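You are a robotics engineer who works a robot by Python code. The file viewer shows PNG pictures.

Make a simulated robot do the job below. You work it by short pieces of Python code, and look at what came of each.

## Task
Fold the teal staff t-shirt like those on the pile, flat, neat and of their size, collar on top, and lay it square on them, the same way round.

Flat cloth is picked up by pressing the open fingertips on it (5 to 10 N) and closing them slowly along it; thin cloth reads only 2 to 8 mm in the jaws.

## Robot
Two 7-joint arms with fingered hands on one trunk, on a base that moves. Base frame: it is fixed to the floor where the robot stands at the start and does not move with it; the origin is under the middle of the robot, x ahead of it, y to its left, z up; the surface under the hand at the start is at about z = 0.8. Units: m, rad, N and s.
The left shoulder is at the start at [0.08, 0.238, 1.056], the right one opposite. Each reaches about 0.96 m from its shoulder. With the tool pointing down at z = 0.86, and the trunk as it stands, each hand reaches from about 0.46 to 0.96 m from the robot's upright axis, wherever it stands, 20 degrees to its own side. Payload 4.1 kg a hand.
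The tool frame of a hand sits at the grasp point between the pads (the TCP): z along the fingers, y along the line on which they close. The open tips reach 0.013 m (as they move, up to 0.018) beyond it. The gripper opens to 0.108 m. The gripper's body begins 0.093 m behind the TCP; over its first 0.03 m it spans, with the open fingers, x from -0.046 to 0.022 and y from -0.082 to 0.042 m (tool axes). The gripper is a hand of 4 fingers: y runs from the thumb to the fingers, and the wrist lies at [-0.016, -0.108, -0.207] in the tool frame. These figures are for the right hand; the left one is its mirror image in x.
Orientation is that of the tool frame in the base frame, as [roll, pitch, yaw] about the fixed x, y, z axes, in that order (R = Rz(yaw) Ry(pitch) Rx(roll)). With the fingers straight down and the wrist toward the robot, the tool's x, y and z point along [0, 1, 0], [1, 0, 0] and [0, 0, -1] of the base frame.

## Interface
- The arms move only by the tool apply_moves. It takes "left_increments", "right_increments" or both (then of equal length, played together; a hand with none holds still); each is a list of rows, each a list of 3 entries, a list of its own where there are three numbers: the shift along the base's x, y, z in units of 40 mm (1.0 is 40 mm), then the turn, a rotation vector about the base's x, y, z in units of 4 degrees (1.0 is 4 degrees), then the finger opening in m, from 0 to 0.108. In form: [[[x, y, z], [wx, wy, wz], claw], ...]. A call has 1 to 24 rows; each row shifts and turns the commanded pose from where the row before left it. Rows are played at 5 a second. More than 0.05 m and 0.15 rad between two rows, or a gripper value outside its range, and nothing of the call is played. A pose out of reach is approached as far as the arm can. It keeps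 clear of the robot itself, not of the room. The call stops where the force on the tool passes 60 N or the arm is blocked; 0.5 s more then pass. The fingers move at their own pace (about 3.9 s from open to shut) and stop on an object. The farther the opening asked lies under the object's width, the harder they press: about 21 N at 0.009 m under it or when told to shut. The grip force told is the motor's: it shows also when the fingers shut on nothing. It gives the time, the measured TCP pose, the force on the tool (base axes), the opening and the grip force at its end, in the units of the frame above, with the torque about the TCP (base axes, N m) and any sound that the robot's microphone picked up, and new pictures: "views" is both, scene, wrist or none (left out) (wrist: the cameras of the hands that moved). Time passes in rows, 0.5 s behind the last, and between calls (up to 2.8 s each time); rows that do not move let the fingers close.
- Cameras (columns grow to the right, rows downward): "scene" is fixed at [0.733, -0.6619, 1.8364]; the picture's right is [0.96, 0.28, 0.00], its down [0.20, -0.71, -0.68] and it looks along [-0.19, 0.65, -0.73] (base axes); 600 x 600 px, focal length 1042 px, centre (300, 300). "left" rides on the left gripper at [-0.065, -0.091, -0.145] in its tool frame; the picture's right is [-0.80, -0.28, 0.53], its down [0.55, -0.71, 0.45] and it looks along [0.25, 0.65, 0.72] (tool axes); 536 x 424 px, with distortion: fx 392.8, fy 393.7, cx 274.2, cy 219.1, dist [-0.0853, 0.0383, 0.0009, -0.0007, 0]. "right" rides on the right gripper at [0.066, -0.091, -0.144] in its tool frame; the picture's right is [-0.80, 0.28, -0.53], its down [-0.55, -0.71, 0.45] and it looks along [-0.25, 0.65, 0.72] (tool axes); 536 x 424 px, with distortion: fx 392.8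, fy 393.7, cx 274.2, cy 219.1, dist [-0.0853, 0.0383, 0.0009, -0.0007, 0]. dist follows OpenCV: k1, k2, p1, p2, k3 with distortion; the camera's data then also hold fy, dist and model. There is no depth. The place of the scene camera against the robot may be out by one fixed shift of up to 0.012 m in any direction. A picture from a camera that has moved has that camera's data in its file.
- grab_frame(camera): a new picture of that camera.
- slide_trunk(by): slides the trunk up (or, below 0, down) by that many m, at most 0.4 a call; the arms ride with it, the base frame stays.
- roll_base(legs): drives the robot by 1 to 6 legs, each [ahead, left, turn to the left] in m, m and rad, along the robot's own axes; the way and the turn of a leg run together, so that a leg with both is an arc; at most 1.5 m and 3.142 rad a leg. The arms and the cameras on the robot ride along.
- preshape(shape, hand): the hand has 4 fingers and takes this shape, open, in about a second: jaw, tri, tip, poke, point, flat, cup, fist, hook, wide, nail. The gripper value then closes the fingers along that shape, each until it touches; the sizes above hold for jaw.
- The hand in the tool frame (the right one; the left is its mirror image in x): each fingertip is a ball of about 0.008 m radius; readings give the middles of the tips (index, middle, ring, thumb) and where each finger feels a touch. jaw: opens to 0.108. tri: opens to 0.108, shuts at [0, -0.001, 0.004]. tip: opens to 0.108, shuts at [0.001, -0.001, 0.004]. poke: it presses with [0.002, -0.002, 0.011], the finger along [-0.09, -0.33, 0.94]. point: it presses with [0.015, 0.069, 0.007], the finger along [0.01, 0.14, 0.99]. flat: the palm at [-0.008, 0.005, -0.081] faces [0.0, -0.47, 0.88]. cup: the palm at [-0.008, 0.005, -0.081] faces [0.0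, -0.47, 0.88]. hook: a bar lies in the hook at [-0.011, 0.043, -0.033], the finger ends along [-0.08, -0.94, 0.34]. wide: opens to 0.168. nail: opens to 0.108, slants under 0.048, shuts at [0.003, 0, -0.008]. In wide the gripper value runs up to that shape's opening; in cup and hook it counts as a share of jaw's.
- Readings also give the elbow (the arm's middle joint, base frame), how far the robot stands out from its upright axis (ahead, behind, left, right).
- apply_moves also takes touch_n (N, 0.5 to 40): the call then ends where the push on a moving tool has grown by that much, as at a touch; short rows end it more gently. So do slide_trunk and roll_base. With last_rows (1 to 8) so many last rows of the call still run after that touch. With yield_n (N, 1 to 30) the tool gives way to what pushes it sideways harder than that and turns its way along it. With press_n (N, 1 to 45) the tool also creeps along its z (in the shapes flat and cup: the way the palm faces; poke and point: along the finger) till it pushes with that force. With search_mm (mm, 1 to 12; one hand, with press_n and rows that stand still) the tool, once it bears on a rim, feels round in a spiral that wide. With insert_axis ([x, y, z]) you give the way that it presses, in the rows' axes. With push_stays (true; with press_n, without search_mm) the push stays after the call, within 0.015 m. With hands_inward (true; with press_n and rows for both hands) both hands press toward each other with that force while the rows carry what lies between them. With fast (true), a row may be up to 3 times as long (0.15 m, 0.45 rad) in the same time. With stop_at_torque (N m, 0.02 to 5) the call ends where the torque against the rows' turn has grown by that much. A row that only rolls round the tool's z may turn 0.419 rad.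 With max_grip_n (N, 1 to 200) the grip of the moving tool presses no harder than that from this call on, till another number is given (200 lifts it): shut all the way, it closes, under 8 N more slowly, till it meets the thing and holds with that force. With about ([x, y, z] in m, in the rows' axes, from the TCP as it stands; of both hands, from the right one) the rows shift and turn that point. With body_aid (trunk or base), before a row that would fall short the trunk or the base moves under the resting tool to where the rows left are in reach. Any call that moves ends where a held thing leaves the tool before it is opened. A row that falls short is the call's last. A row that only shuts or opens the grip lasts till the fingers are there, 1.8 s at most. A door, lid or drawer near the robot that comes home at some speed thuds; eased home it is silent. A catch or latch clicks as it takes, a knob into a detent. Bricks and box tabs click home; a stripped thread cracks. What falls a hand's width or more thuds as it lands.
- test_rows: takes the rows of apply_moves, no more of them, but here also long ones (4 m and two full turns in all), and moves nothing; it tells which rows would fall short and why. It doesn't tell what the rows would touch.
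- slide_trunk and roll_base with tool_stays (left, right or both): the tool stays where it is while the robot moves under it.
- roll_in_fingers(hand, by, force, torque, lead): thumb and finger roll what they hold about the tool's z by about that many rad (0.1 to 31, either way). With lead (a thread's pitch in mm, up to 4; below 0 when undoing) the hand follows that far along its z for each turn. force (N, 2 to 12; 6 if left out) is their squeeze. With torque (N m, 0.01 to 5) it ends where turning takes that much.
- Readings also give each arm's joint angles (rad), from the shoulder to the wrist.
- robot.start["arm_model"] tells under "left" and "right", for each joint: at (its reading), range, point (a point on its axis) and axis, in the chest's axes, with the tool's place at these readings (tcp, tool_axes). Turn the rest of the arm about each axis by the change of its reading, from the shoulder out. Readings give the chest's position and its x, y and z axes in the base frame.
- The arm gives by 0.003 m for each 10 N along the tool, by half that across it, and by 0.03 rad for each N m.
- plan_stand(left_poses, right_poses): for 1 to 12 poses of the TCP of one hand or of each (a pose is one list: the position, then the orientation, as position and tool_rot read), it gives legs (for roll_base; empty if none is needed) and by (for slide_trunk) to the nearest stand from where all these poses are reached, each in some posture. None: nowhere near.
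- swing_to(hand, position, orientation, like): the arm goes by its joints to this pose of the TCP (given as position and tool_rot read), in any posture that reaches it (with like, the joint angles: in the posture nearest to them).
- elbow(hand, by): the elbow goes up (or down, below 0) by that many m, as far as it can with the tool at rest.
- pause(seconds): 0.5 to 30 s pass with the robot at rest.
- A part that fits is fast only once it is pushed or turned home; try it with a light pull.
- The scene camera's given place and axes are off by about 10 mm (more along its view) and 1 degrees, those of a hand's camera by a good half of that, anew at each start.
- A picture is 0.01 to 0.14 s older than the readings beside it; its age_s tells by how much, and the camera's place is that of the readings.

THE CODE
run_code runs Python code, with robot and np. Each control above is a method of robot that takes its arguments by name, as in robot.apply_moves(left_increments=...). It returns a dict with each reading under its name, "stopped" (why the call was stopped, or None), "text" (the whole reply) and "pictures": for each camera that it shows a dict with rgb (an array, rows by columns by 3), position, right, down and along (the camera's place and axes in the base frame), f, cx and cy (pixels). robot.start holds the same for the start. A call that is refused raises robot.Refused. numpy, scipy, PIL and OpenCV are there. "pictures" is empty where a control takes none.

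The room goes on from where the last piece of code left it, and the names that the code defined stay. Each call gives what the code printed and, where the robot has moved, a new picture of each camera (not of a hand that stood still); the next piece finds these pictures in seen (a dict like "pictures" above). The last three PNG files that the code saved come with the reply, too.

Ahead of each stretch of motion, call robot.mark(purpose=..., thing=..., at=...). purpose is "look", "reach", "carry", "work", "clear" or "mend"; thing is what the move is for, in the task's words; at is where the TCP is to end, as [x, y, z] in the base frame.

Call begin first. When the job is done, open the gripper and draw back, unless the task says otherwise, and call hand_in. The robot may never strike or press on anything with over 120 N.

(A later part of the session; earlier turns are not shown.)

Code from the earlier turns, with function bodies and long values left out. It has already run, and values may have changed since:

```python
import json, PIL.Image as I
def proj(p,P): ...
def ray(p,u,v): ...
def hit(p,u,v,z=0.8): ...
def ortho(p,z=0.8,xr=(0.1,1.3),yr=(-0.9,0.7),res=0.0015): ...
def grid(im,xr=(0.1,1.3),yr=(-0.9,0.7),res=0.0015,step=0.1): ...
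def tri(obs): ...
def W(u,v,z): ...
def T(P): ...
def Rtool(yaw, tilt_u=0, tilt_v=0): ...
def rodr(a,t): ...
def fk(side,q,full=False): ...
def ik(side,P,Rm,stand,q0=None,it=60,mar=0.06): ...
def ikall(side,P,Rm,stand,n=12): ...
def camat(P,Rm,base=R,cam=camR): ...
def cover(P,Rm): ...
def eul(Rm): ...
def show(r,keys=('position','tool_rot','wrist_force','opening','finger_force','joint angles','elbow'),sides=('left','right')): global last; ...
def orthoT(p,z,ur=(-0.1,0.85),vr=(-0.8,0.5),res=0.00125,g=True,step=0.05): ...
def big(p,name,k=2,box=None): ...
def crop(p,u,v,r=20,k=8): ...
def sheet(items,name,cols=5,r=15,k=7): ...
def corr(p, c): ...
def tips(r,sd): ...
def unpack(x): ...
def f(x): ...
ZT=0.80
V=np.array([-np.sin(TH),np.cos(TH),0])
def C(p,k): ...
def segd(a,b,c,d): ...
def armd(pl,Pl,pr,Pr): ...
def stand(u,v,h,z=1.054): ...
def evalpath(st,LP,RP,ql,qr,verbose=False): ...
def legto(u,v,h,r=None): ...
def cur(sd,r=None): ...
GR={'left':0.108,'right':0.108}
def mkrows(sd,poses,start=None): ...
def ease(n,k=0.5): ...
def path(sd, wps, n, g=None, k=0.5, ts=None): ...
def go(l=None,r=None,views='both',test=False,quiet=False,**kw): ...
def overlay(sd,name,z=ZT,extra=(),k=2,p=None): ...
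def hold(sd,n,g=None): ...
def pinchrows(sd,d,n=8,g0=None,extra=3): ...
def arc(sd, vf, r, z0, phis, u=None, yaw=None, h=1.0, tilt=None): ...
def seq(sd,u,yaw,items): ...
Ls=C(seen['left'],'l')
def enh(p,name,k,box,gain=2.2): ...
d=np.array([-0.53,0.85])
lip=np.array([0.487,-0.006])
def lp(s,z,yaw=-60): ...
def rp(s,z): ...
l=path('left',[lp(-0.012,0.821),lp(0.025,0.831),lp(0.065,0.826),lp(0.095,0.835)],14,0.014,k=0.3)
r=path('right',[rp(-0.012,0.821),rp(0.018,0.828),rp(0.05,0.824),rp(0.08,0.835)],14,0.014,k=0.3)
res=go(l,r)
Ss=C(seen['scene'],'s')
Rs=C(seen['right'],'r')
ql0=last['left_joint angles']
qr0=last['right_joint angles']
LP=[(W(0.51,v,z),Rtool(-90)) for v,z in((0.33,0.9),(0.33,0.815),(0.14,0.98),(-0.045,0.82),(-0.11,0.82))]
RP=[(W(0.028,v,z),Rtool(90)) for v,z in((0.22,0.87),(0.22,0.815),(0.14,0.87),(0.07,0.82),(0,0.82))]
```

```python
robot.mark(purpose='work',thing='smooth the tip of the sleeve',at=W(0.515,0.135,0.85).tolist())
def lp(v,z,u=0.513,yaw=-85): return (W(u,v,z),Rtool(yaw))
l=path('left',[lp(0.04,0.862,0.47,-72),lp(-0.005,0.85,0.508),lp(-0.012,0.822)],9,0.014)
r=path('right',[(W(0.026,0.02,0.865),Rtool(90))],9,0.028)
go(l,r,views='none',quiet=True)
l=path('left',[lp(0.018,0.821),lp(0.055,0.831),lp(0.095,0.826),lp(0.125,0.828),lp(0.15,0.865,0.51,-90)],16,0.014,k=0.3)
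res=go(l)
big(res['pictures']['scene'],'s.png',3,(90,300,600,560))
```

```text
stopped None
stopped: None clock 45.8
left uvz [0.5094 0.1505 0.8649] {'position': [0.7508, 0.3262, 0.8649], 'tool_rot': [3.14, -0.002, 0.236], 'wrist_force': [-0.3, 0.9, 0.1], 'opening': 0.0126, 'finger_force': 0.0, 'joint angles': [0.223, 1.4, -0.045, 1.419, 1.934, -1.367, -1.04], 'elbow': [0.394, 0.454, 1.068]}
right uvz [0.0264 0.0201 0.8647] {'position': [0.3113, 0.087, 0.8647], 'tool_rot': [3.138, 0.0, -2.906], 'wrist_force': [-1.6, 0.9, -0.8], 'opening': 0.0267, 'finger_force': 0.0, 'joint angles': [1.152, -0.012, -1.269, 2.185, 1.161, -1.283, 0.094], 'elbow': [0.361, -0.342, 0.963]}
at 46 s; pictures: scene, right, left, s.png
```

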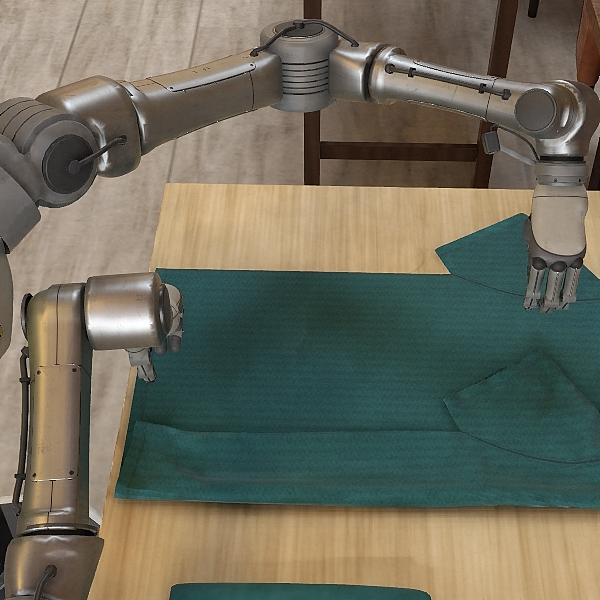

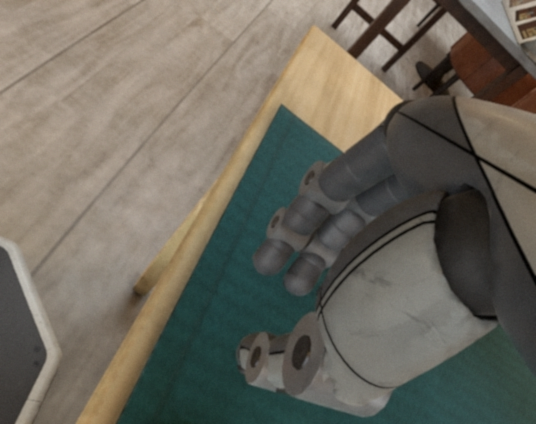

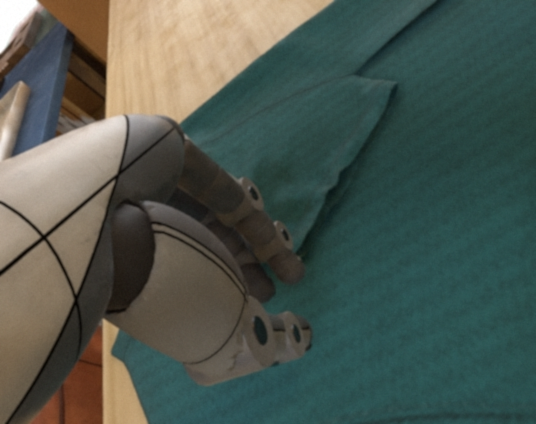

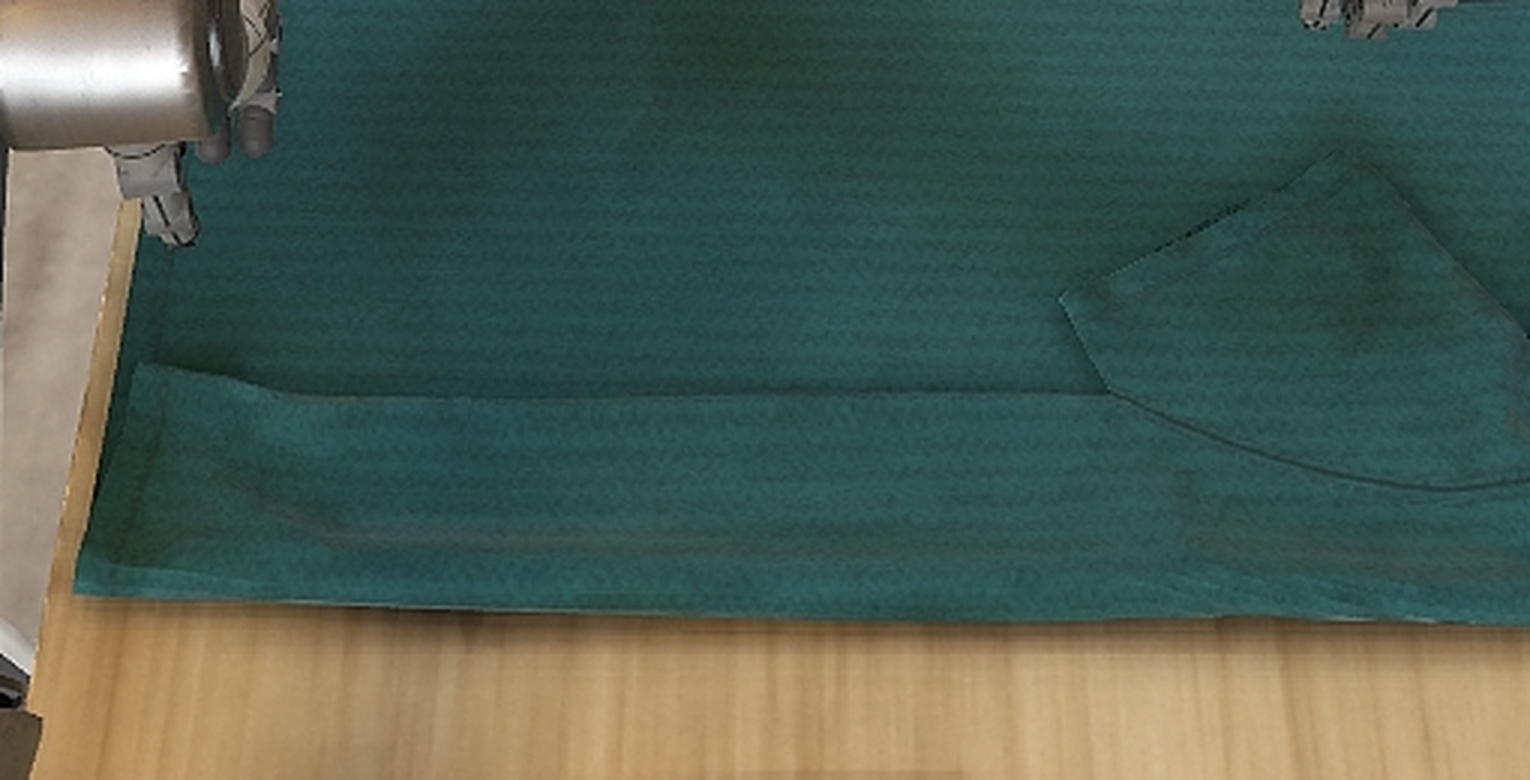

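```python
show(last); print(GR, last['robot x, y, heading'])
g=robot.grab_frame(camera='scene');print(list(g.keys())[:12])
Sn=g['pictures']['scene'] if 'pictures' in g else g
Ss=C(Sn,'s')
for n_,px,z_ in(('hemL',(156,268.5),.802),('apL',(450,273),.802),('clL',(434,249),.804),('chL',(522,213),.804),('sleeveR tip',(536,350),.81)): print(n_,np.round(T(hit(Ss,*px,z_)),3))
orthoT(Ss,ZT+0.012,(-0.05,0.75),(-0.35,0.45),0.0008).save('sc.png')
orthoT(C(last['pictures']['left'],'l'),ZT+0.012,(-0.05,0.75),(-0.35,0.45),0.0008).save('l.png')
```

```text
stopped: None clock 45.8
left uvz [0.5094 0.1505 0.8649] {'position': [0.7508, 0.3262, 0.8649], 'tool_rot': [3.14, -0.002, 0.236], 'wrist_force': [-0.3, 0.9, 0.1], 'opening': 0.0126, 'finger_force': 0.0, 'joint angles': [0.223, 1.4, -0.045, 1.419, 1.934, -1.367, -1.04], 'elbow': [0.394, 0.454, 1.068]}
right uvz [0.0264 0.0201 0.8647] {'position': [0.3113, 0.087, 0.8647], 'tool_rot': [3.138, 0.0, -2.906], 'wrist_force': [-1.6, 0.9, -0.8], 'opening': 0.0267, 'finger_force': 0.0, 'joint angles': [1.152, -0.012, -1.269, 2.185, 1.161, -1.283, 0.094], 'elbow': [0.361, -0.342, 0.963]}
{'left': 0.014, 'right': 0.028} [0.0258, -0.0538, -0.388]
['stopped', 'text', 'taken', 'pictures']
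hemL [-0.002  0.243  0.802]
apL [0.413 0.246 0.802]
clL [0.393 0.292 0.804]
chL [0.527 0.372 0.804]
sleeveR tip [0.515 0.099 0.81 ]
at 46 s; pictures: sc.png, l.png
```

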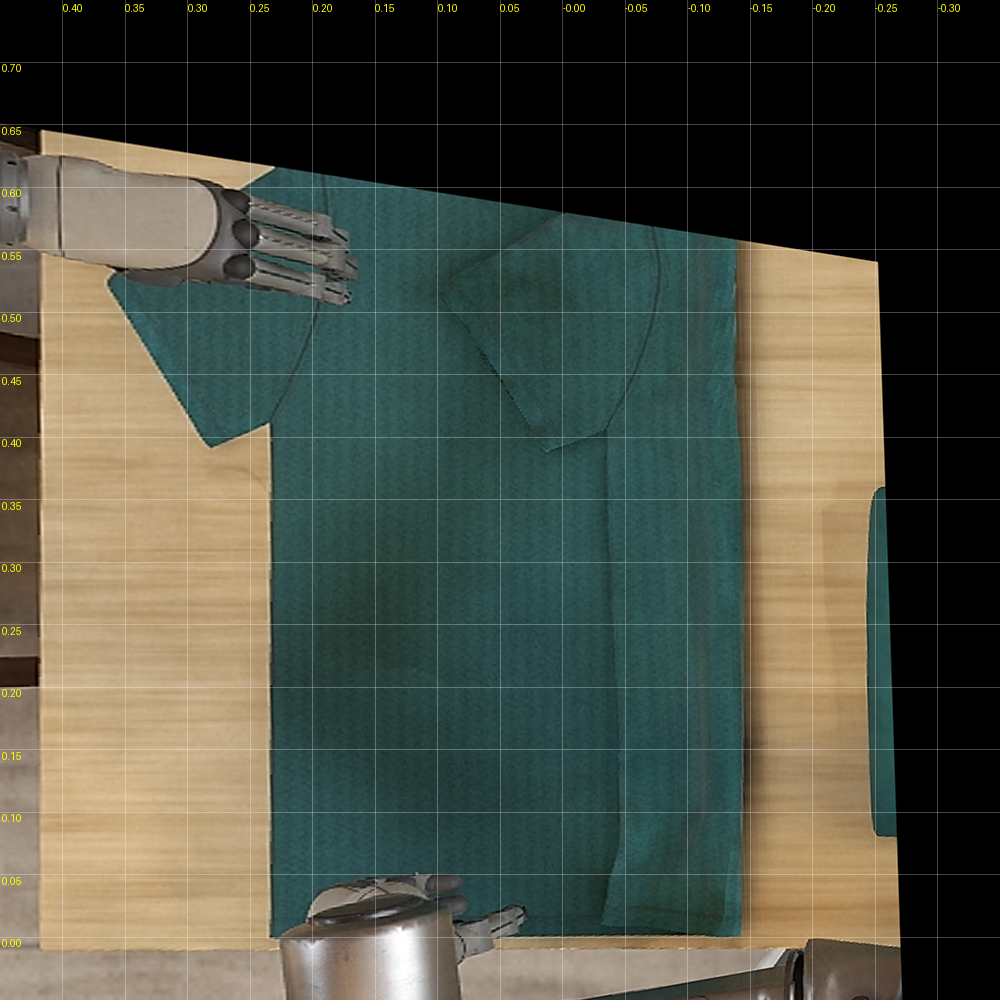

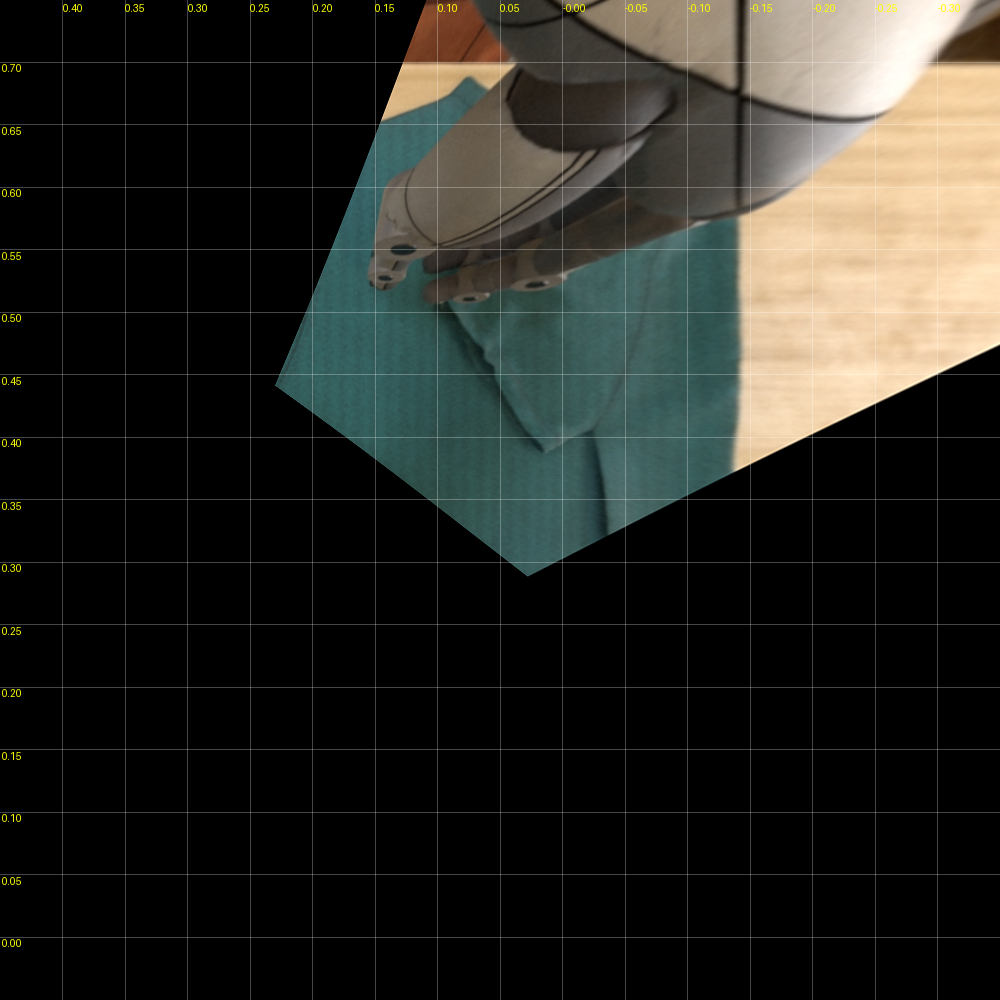

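```python
robot.mark(purpose='reach',thing='the left sleeve and left hem corner of the t-shirt',at=W(0.513,0.328,0.83).tolist())
leg=legto(-0.29,0.125,-34);print(leg)
r=robot.roll_base(legs=[leg]);full=dict(last);full.update(r);show(full);print(r['robot x, y, heading'])
if r['stopped'] is None:
    lt=[(W(0.513,v,z),Rtool(-90),.03) for v,z in((0.328,0.84),(0.315,0.815),(0.135,0.98),(-0.055,0.825),(-0.14,0.83))]
    rt=[(W(0.028,v,z),Rtool(90),.03) for v,z in((0.215,0.84),(0.2,0.815),(0.135,0.87),(0.06,0.82),(-0.01,0.83))]
    t=go(lt,rt,test=True)
    if 'every row is in reach' in t['text']:
        res=go(path('left',[(W(0.513,0.328,0.83),Rtool(-90))],6,0.033),path('right',[(W(0.028,0.214,0.83),Rtool(90))],6,0.033))
        overlay('left','l.png',p=res['pictures']['left']);overlay('right','r.png',p=res['pictures']['right'])
```

```text
[-0.10510477783182225, 0.14060752101131915, 0.02930442824367918]
stopped: None clock 48.0
left uvz [0.4965 0.3511 0.8651] {'position': [0.6916, 0.5183, 0.8651], 'tool_rot': [-3.142, 0.0, 0.269], 'wrist_force': [0.1, 1.4, -1.2], 'opening': 0.0126, 'finger_force': 0.1, 'joint angles': [0.225, 1.398, -0.047, 1.419, 1.932, -1.368, -1.038], 'elbow': [0.331, 0.635, 1.068]}
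right uvz [0.0179 0.2051 0.8651] {'position': [0.26, 0.265, 0.8651], 'tool_rot': [-3.14, -0.002, -2.875], 'wrist_force': [-1.6, 2.1, 0.6], 'opening': 0.0267, 'finger_force': 0.1, 'joint angles': [1.155, -0.014, -1.269, 2.185, 1.164, -1.286, 0.098], 'elbow': [0.324, -0.161, 0.964]}
[-0.0203, 0.1122, -0.355]
every row is in reach
left fingertips at the last pose, as now bent (base frame): [[0.816, 0.028, 0.825], [0.835, 0.032, 0.826], [0.851, 0.036, 0.83], [0.818, 0.06, 0.826]]
right fingertips at the last pose, as now bent (base frame): [[0.305, 0.078, 0.826], [0.324, 0.082, 0.826], [0.34, 0.087, 0.83], [0.325, 0.037, 0.827]]
stopped: None clock 49.5
left uvz [0.5132 0.3279 0.8298] {'position': [0.7132, 0.4996, 0.8298], 'tool_rot': [3.14, 0.0, 0.239], 'wrist_force': [-1.0, 0.9, -0.7], 'opening': 0.0303, 'finger_force': 0.1, 'joint angles': [0.335, 1.302, -0.131, 1.339, 1.855, -1.382, -1.082], 'elbow': [0.355, 0.613, 1.04]}
right uvz [0.0276 0.2145 0.8296] {'position': [0.2673, 0.2764, 0.8296], 'tool_rot': [-3.136, -0.002, -2.902], 'wrist_force': [-2.1, 0.0, 1.2], 'opening': 0.0318, 'finger_force': 0.0, 'joint angles': [1.114, -0.03, -1.342, 2.119, 1.091, -1.241, 0.08], 'elbow': [0.3149, -0.157, 0.947]}
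at 50 s; pictures: scene, right, left, l.png, r.png
```

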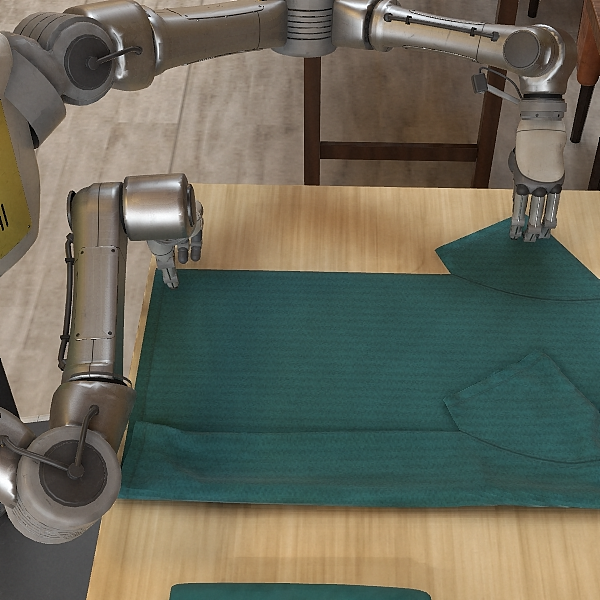

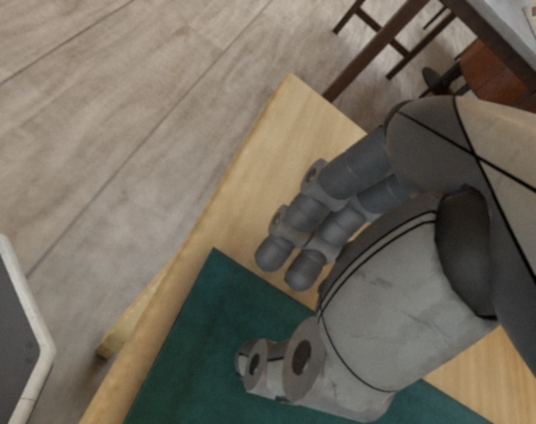

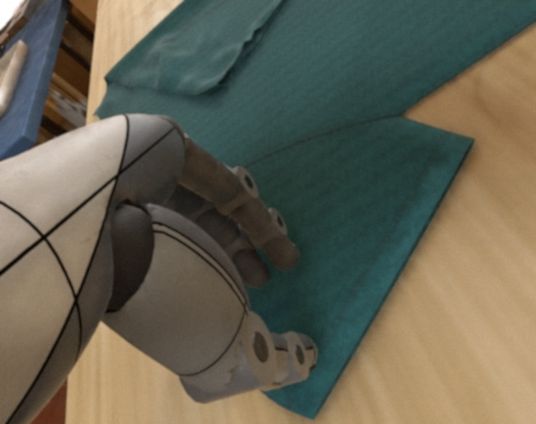

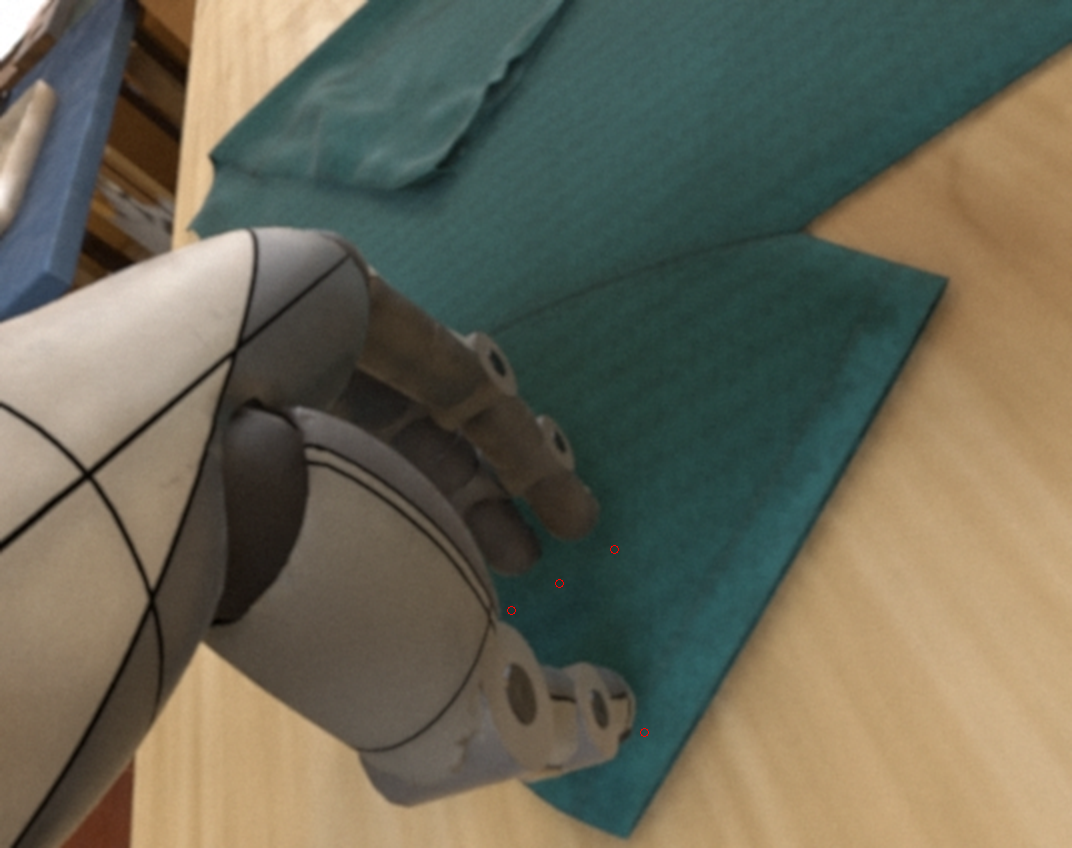

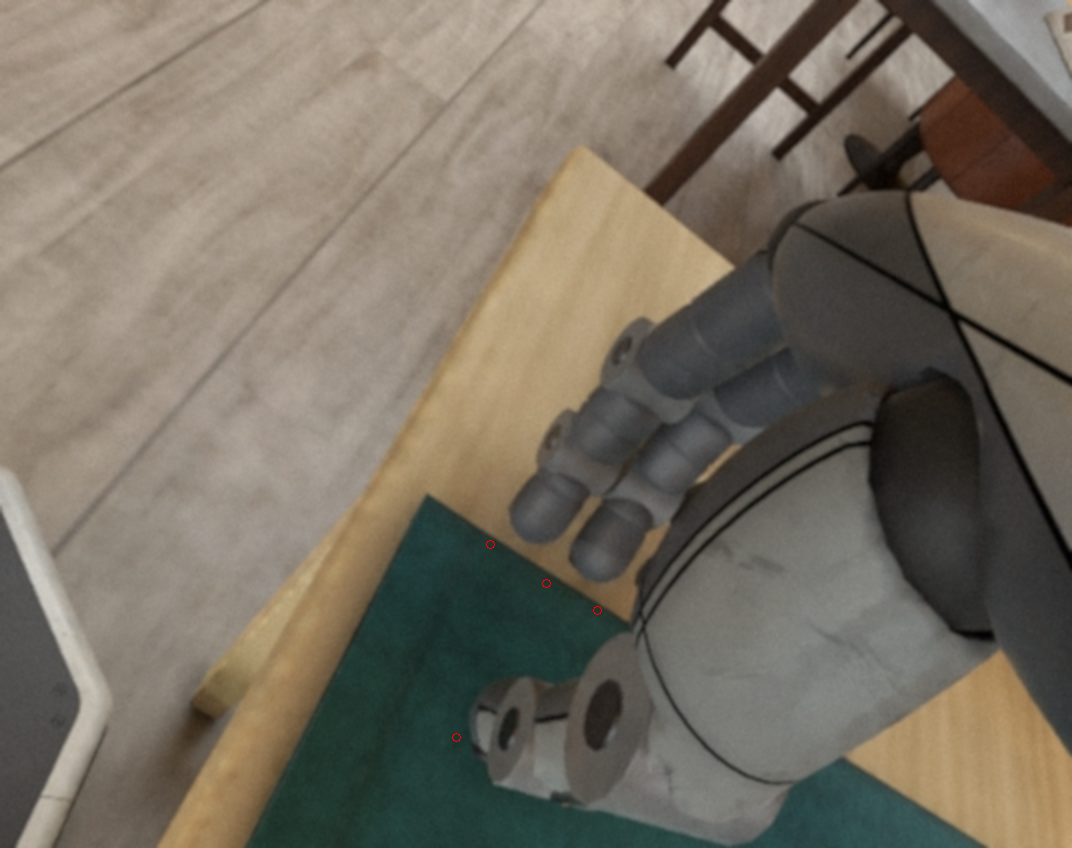

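```python
go(path('left',[(W(0.513,0.329,0.817),Rtool(-90))],3),path('right',[(W(0.028,0.211,0.817),Rtool(90))],3),views='none',touch_n=8,quiet=True)
go(hold('left',5),hold('right',5),press_n=7,views='none')
robot.mark(purpose='work',thing='pinch the left side of the t-shirt',at=W(0.513,0.314,0.814).tolist())
res=go(pinchrows('left',-V*0.016,7),pinchrows('right',-V*0.014,7),press_n=6)
```

```text
stopped None
stopped: None clock 51.9
left uvz [0.5126 0.3285 0.8143] {'position': [0.7125, 0.5, 0.8143], 'tool_rot': [3.136, 0.0, 0.23], 'wrist_force': [0.0, 0.4, 6.3], 'opening': 0.0348, 'finger_force': 0.0, 'joint angles': [0.333, 1.278, -0.138, 1.314, 1.845, -1.377, -1.115], 'elbow': [0.356, 0.609, 1.032]}
right uvz [0.0281 0.2105 0.8142] {'position': [0.2687, 0.2726, 0.8142], 'tool_rot': [3.14, 0.007, -2.911], 'wrist_force': [-3.3, 0.9, 7.4], 'opening': 0.0324, 'finger_force': 0.1, 'joint angles': [1.084, -0.012, -1.375, 2.114, 1.054, -1.215, 0.065], 'elbow': [0.309, -0.164, 0.938]}
stopped: None clock 54.5
left uvz [0.5123 0.3131 0.8137] {'position': [0.7158, 0.485, 0.8137], 'tool_rot': [3.138, -0.002, 0.23], 'wrist_force': [-2.7, 0.8, 7.6], 'opening': 0.0069, 'finger_force': 21.0, 'joint angles': [0.349, 1.265, -0.152, 1.339, 1.826, -1.365, -1.082], 'elbow': [0.36, 0.606, 1.028]}
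right uvz [0.0282 0.1973 0.8132] {'position': [0.2719, 0.2598, 0.8132], 'tool_rot': [3.133, 0.007, -2.911], 'wrist_force': [-2.5, 2.1, 6.3], 'opening': 0.0099, 'finger_force': 21.0, 'joint angles': [1.077, 0.024, -1.368, 2.136, 1.065, -1.206, 0.047], 'elbow': [0.307, -0.178, 0.937]}
at 54 s; pictures: scene, right, left
```

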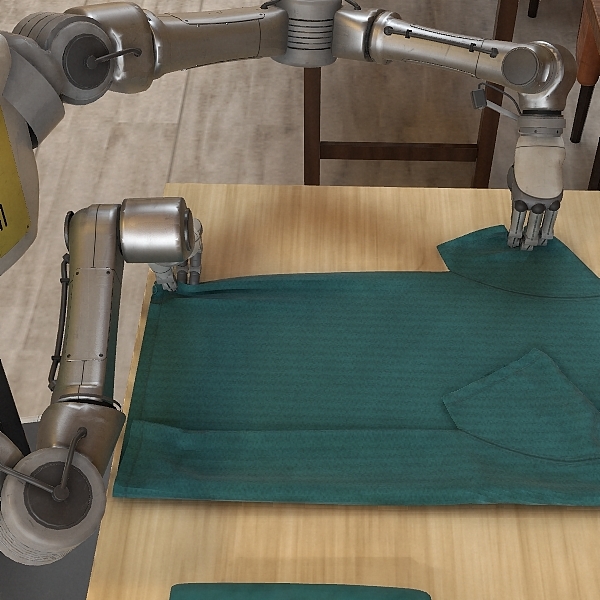

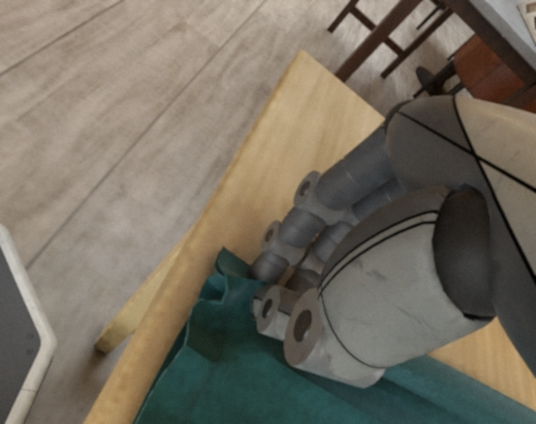

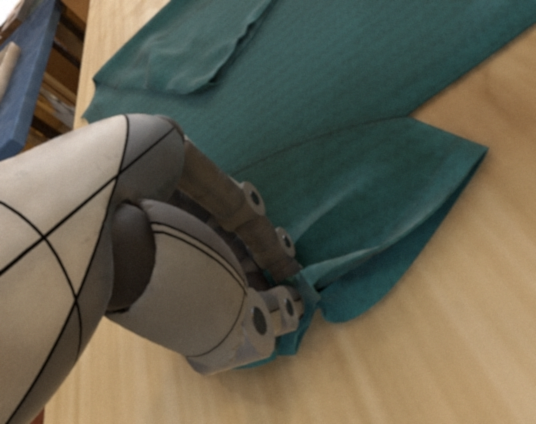

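```python
ph=np.radians(90)*ease(10,0.6)
robot.mark(purpose='work',thing='fold the left side of the t-shirt in',at=W(0.513,-0.05,0.83).tolist())
res=go(arc('left',0.133,0.180,0.816,ph,0.513,-90,0.95),arc('right',0.131,0.066,0.816,ph,0.027,90,0.92))
```

```text
stopped: None clock 57.0
left uvz [0.5139 0.133  0.9726] {'position': [0.7592, 0.3102, 0.9726], 'tool_rot': [-3.136, 0.002, 0.23], 'wrist_force': [-0.3, 0.8, -0.1], 'opening': 0.0009, 'finger_force': 21.4, 'joint angles': [0.799, 1.189, -0.3, 1.496, 1.705, -1.496, -0.607], 'elbow': [0.443, 0.537, 1.071]}
right uvz [0.028  0.1309 0.8631] {'position': [0.2871, 0.1951, 0.8631], 'tool_rot': [-3.142, -0.004, -2.911], 'wrist_force': [-1.2, -1.0, -0.3], 'opening': 0.0027, 'finger_force': 21.2, 'joint angles': [1.136, 0.182, -1.227, 2.276, 1.234, -1.26, 0.035], 'elbow': [0.314, -0.236, 0.971]}
at 57 s; pictures: scene, right, left
```

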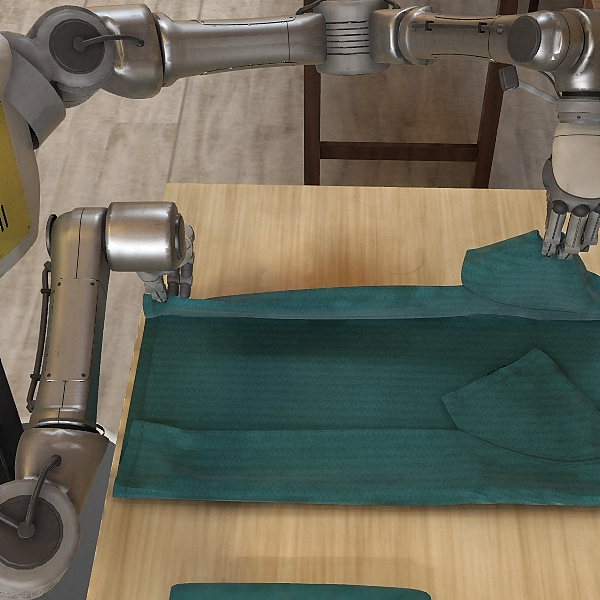

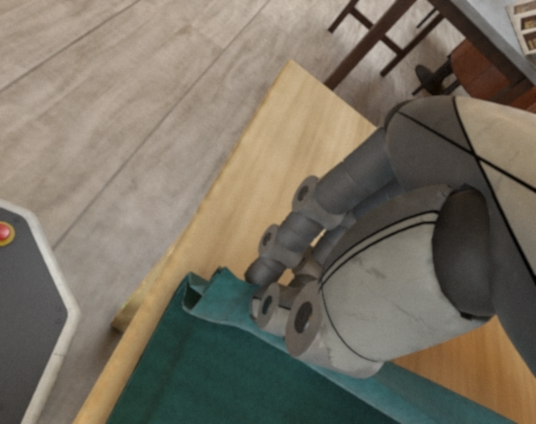

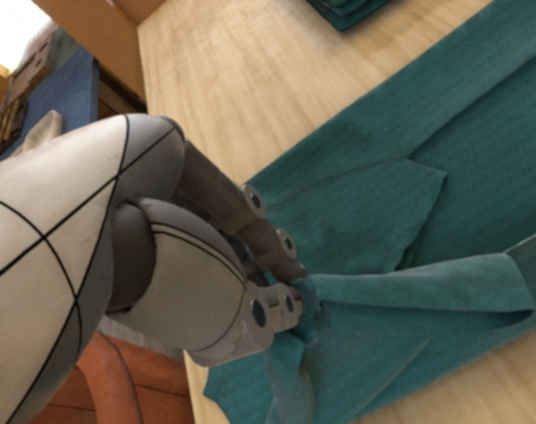

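```python
ph=np.radians(90+90*ease(12,0.6))
res=go(arc('left',0.133,0.178,0.831,ph,0.513,-90,0.88),arc('right',0.131,0.067,0.823,ph,0.026,90,0.80))
orthoT(C(res['pictures']['scene'],'s'),ZT+0.014,(-0.05,0.75),(-0.35,0.45),0.0008).save('sc.png')
```

```text
stopped: None clock 60.6
left uvz [ 0.5127 -0.0446  0.8309] {'position': [0.7993, 0.1372, 0.8309], 'tool_rot': [3.136, -0.004, 0.239], 'wrist_force': [-0.9, 0.1, -0.5], 'opening': 0.0009, 'finger_force': 20.8, 'joint angles': [0.887, 0.815, -0.541, 1.311, 1.419, -1.253, -0.569], 'elbow': [0.487, 0.415, 0.997]}
right uvz [0.0256 0.0638 0.823 ] {'position': [0.3004, 0.1293, 0.823], 'tool_rot': [3.142, -0.004, -2.901], 'wrist_force': [0.4, 2.3, 1.1], 'opening': 0.0027, 'finger_force': 21.3, 'joint angles': [1.047, 0.356, -1.248, 2.313, 1.26, -1.215, -0.134], 'elbow': [0.279, -0.302, 0.957]}
at 61 s; pictures: scene, right, left, sc.png
```

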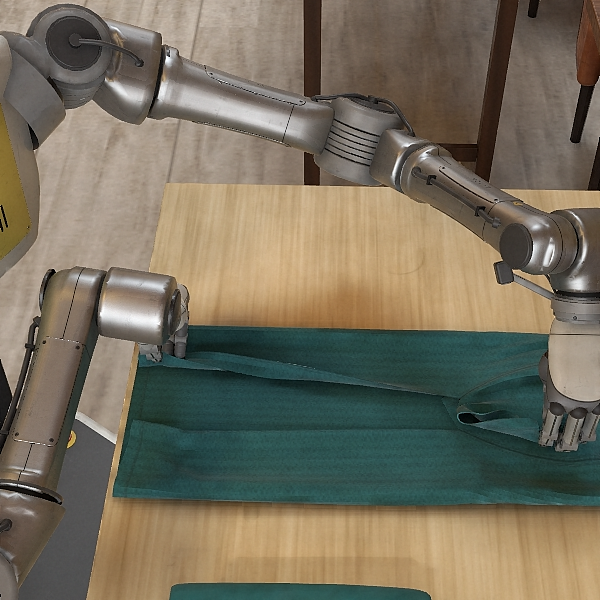

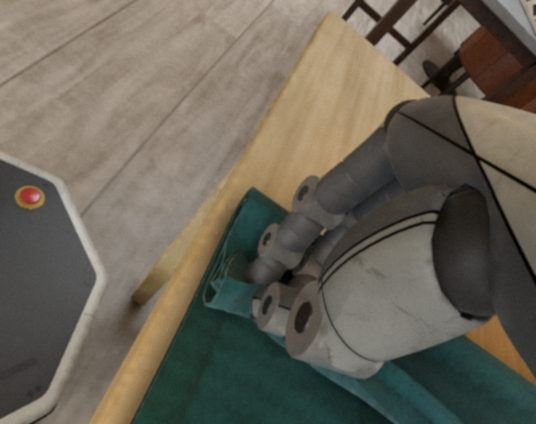

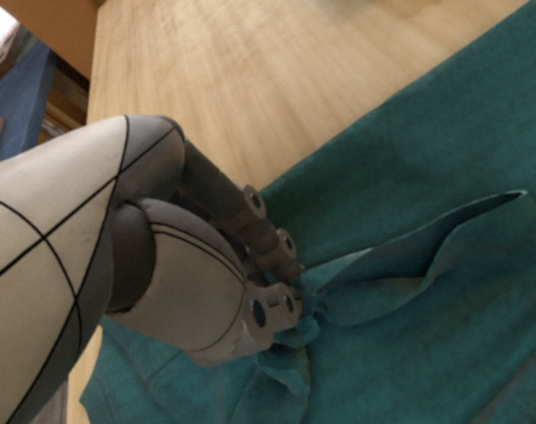

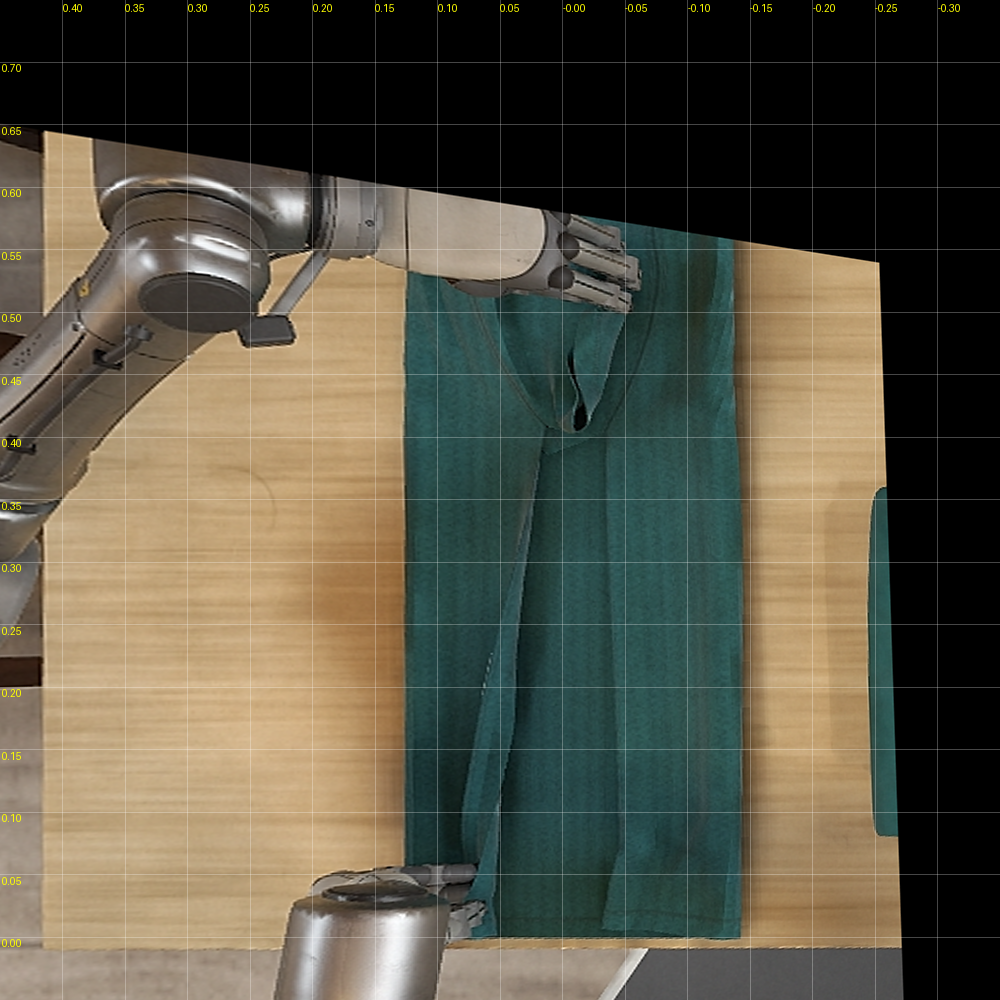

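```python
robot.mark(purpose='clear',thing='the left side of the t-shirt',at=W(0.515,0.02,0.87).tolist())
l=seq('left',0.513,-90,[(-0.043,.831,0.008),(-0.043,.831,0.014),(-0.044,.831,0.02),(-0.046,.832,0.026),(-0.048,.838,0.03),(-0.048,.85,0.03),(-0.04,.864,0.03),(-0.02,.872,0.026),(0.005,.873,0.02),(0.025,.87,0.014)])
r=seq('right',0.026,90,[(0.065,.823,0.008),(0.064,.823,0.014),(0.062,.823,0.02),(0.06,.824,0.026),(0.058,.83,0.03),(0.058,.843,0.03),(0.064,.856,0.03),(0.078,.864,0.026),(0.092,.865,0.02),(0.102,.862,0.014)])
res=go(l,r)
big(res['pictures']['scene'],'s.png',3,(90,300,600,560))
orthoT(C(res['pictures']['left'],'l'),ZT+0.02,(0.3,0.75),(-0.2,0.2),0.0005).save('l.png')
```

```text
stopped: None clock 63.4
left uvz [0.5129 0.0251 0.8699] {'position': [0.7833, 0.205, 0.8699], 'tool_rot': [-3.14, -0.003, 0.239], 'wrist_force': [-0.8, 0.9, -0.5], 'opening': 0.0186, 'finger_force': 4.9, 'joint angles': [0.822, 0.96, -0.454, 1.438, 1.503, -1.328, -0.565], 'elbow': [0.47, 0.47, 1.013]}
right uvz [0.0262 0.1019 0.8619] {'position': [0.2921, 0.1665, 0.8619], 'tool_rot': [-3.14, 0.002, -2.911], 'wrist_force': [-0.8, 1.0, 0.4], 'opening': 0.0183, 'finger_force': 8.3, 'joint angles': [1.122, 0.258, -1.21, 2.318, 1.264, -1.255, -0.005], 'elbow': [0.306, -0.264, 0.973]}
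at 63 s; pictures: scene, right, left, s.png, l.png
```

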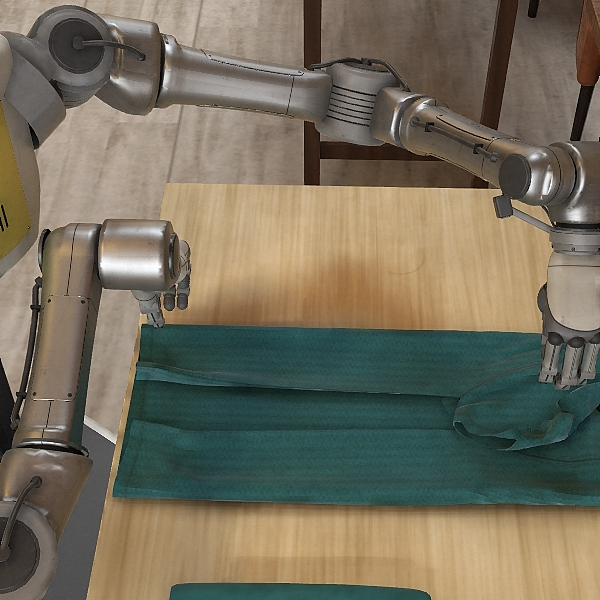

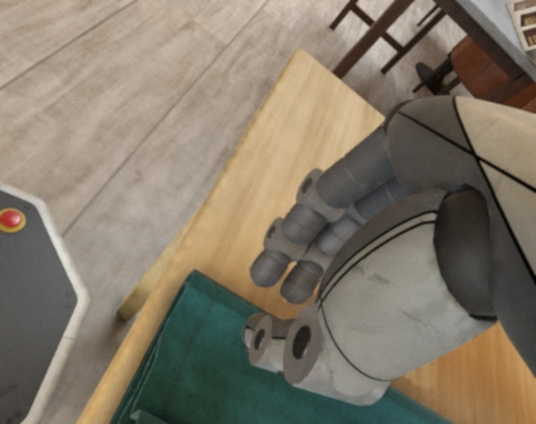

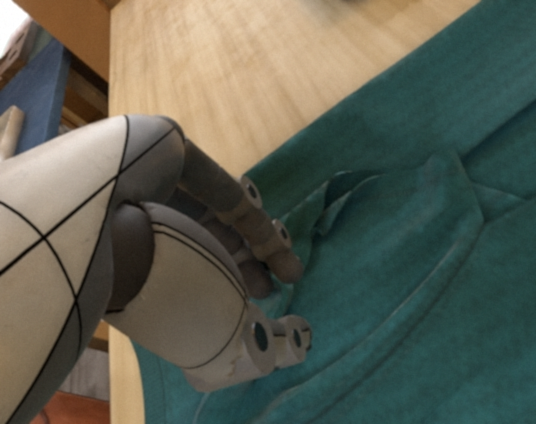

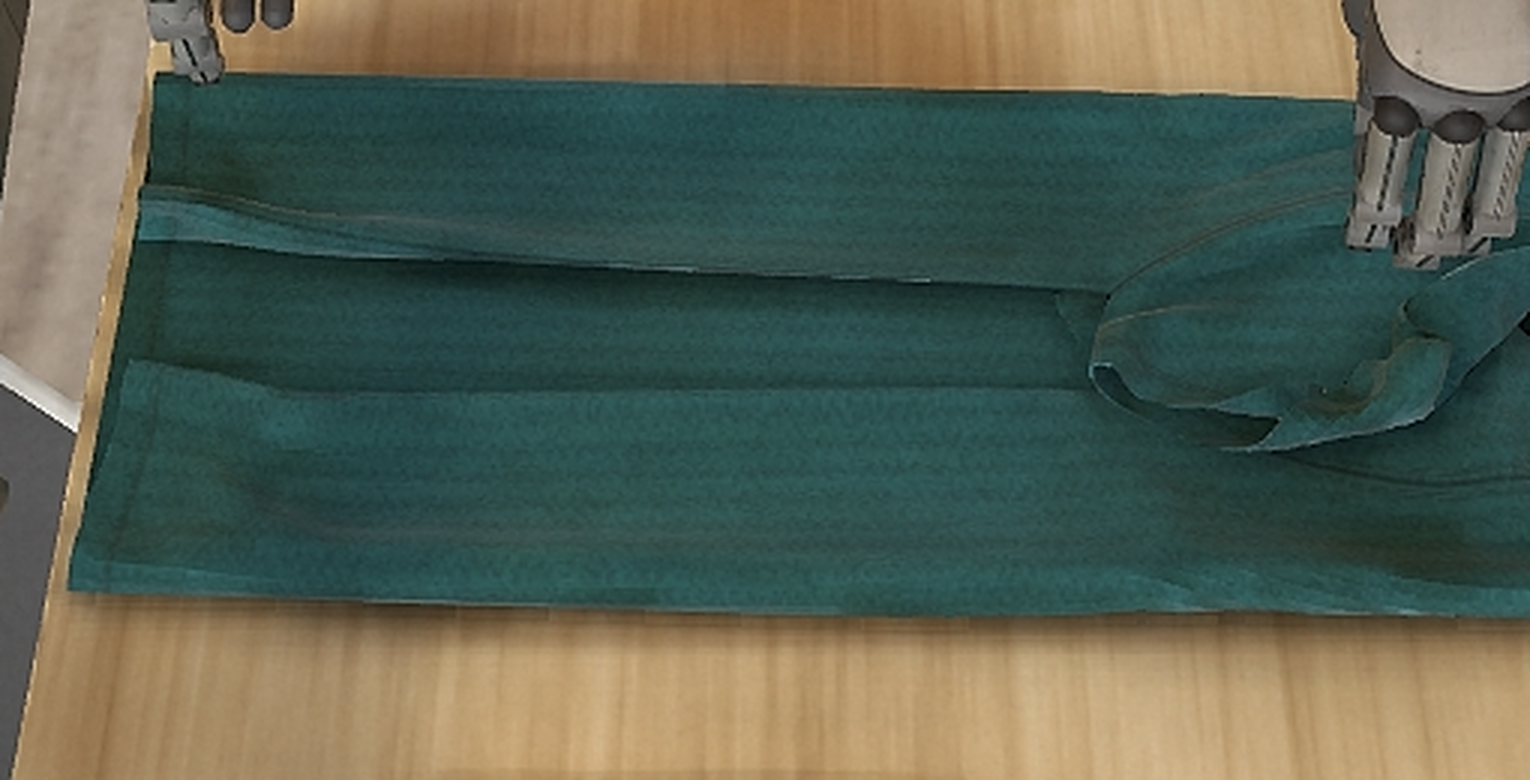

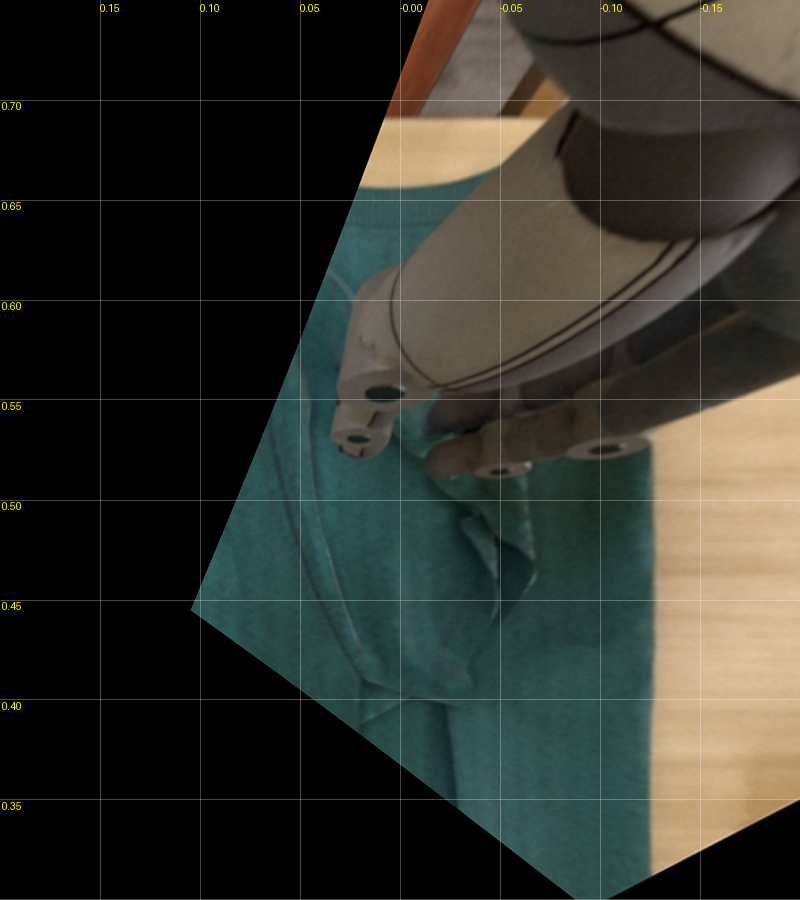

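```python
Ss=C(seen['scene'],'s');Ls=C(seen['left'],'l')
enh(Ss,'s.png',7,(440,345,600,470));enh(Ls,'l.png',4,(230,120,500,380))
orthoT(Ss,0.825,(-0.05,0.65),(-0.2,0.2),0.0006).save('sc.png')
```

```text
at 63 s; pictures: s.png, l.png, sc.png
```

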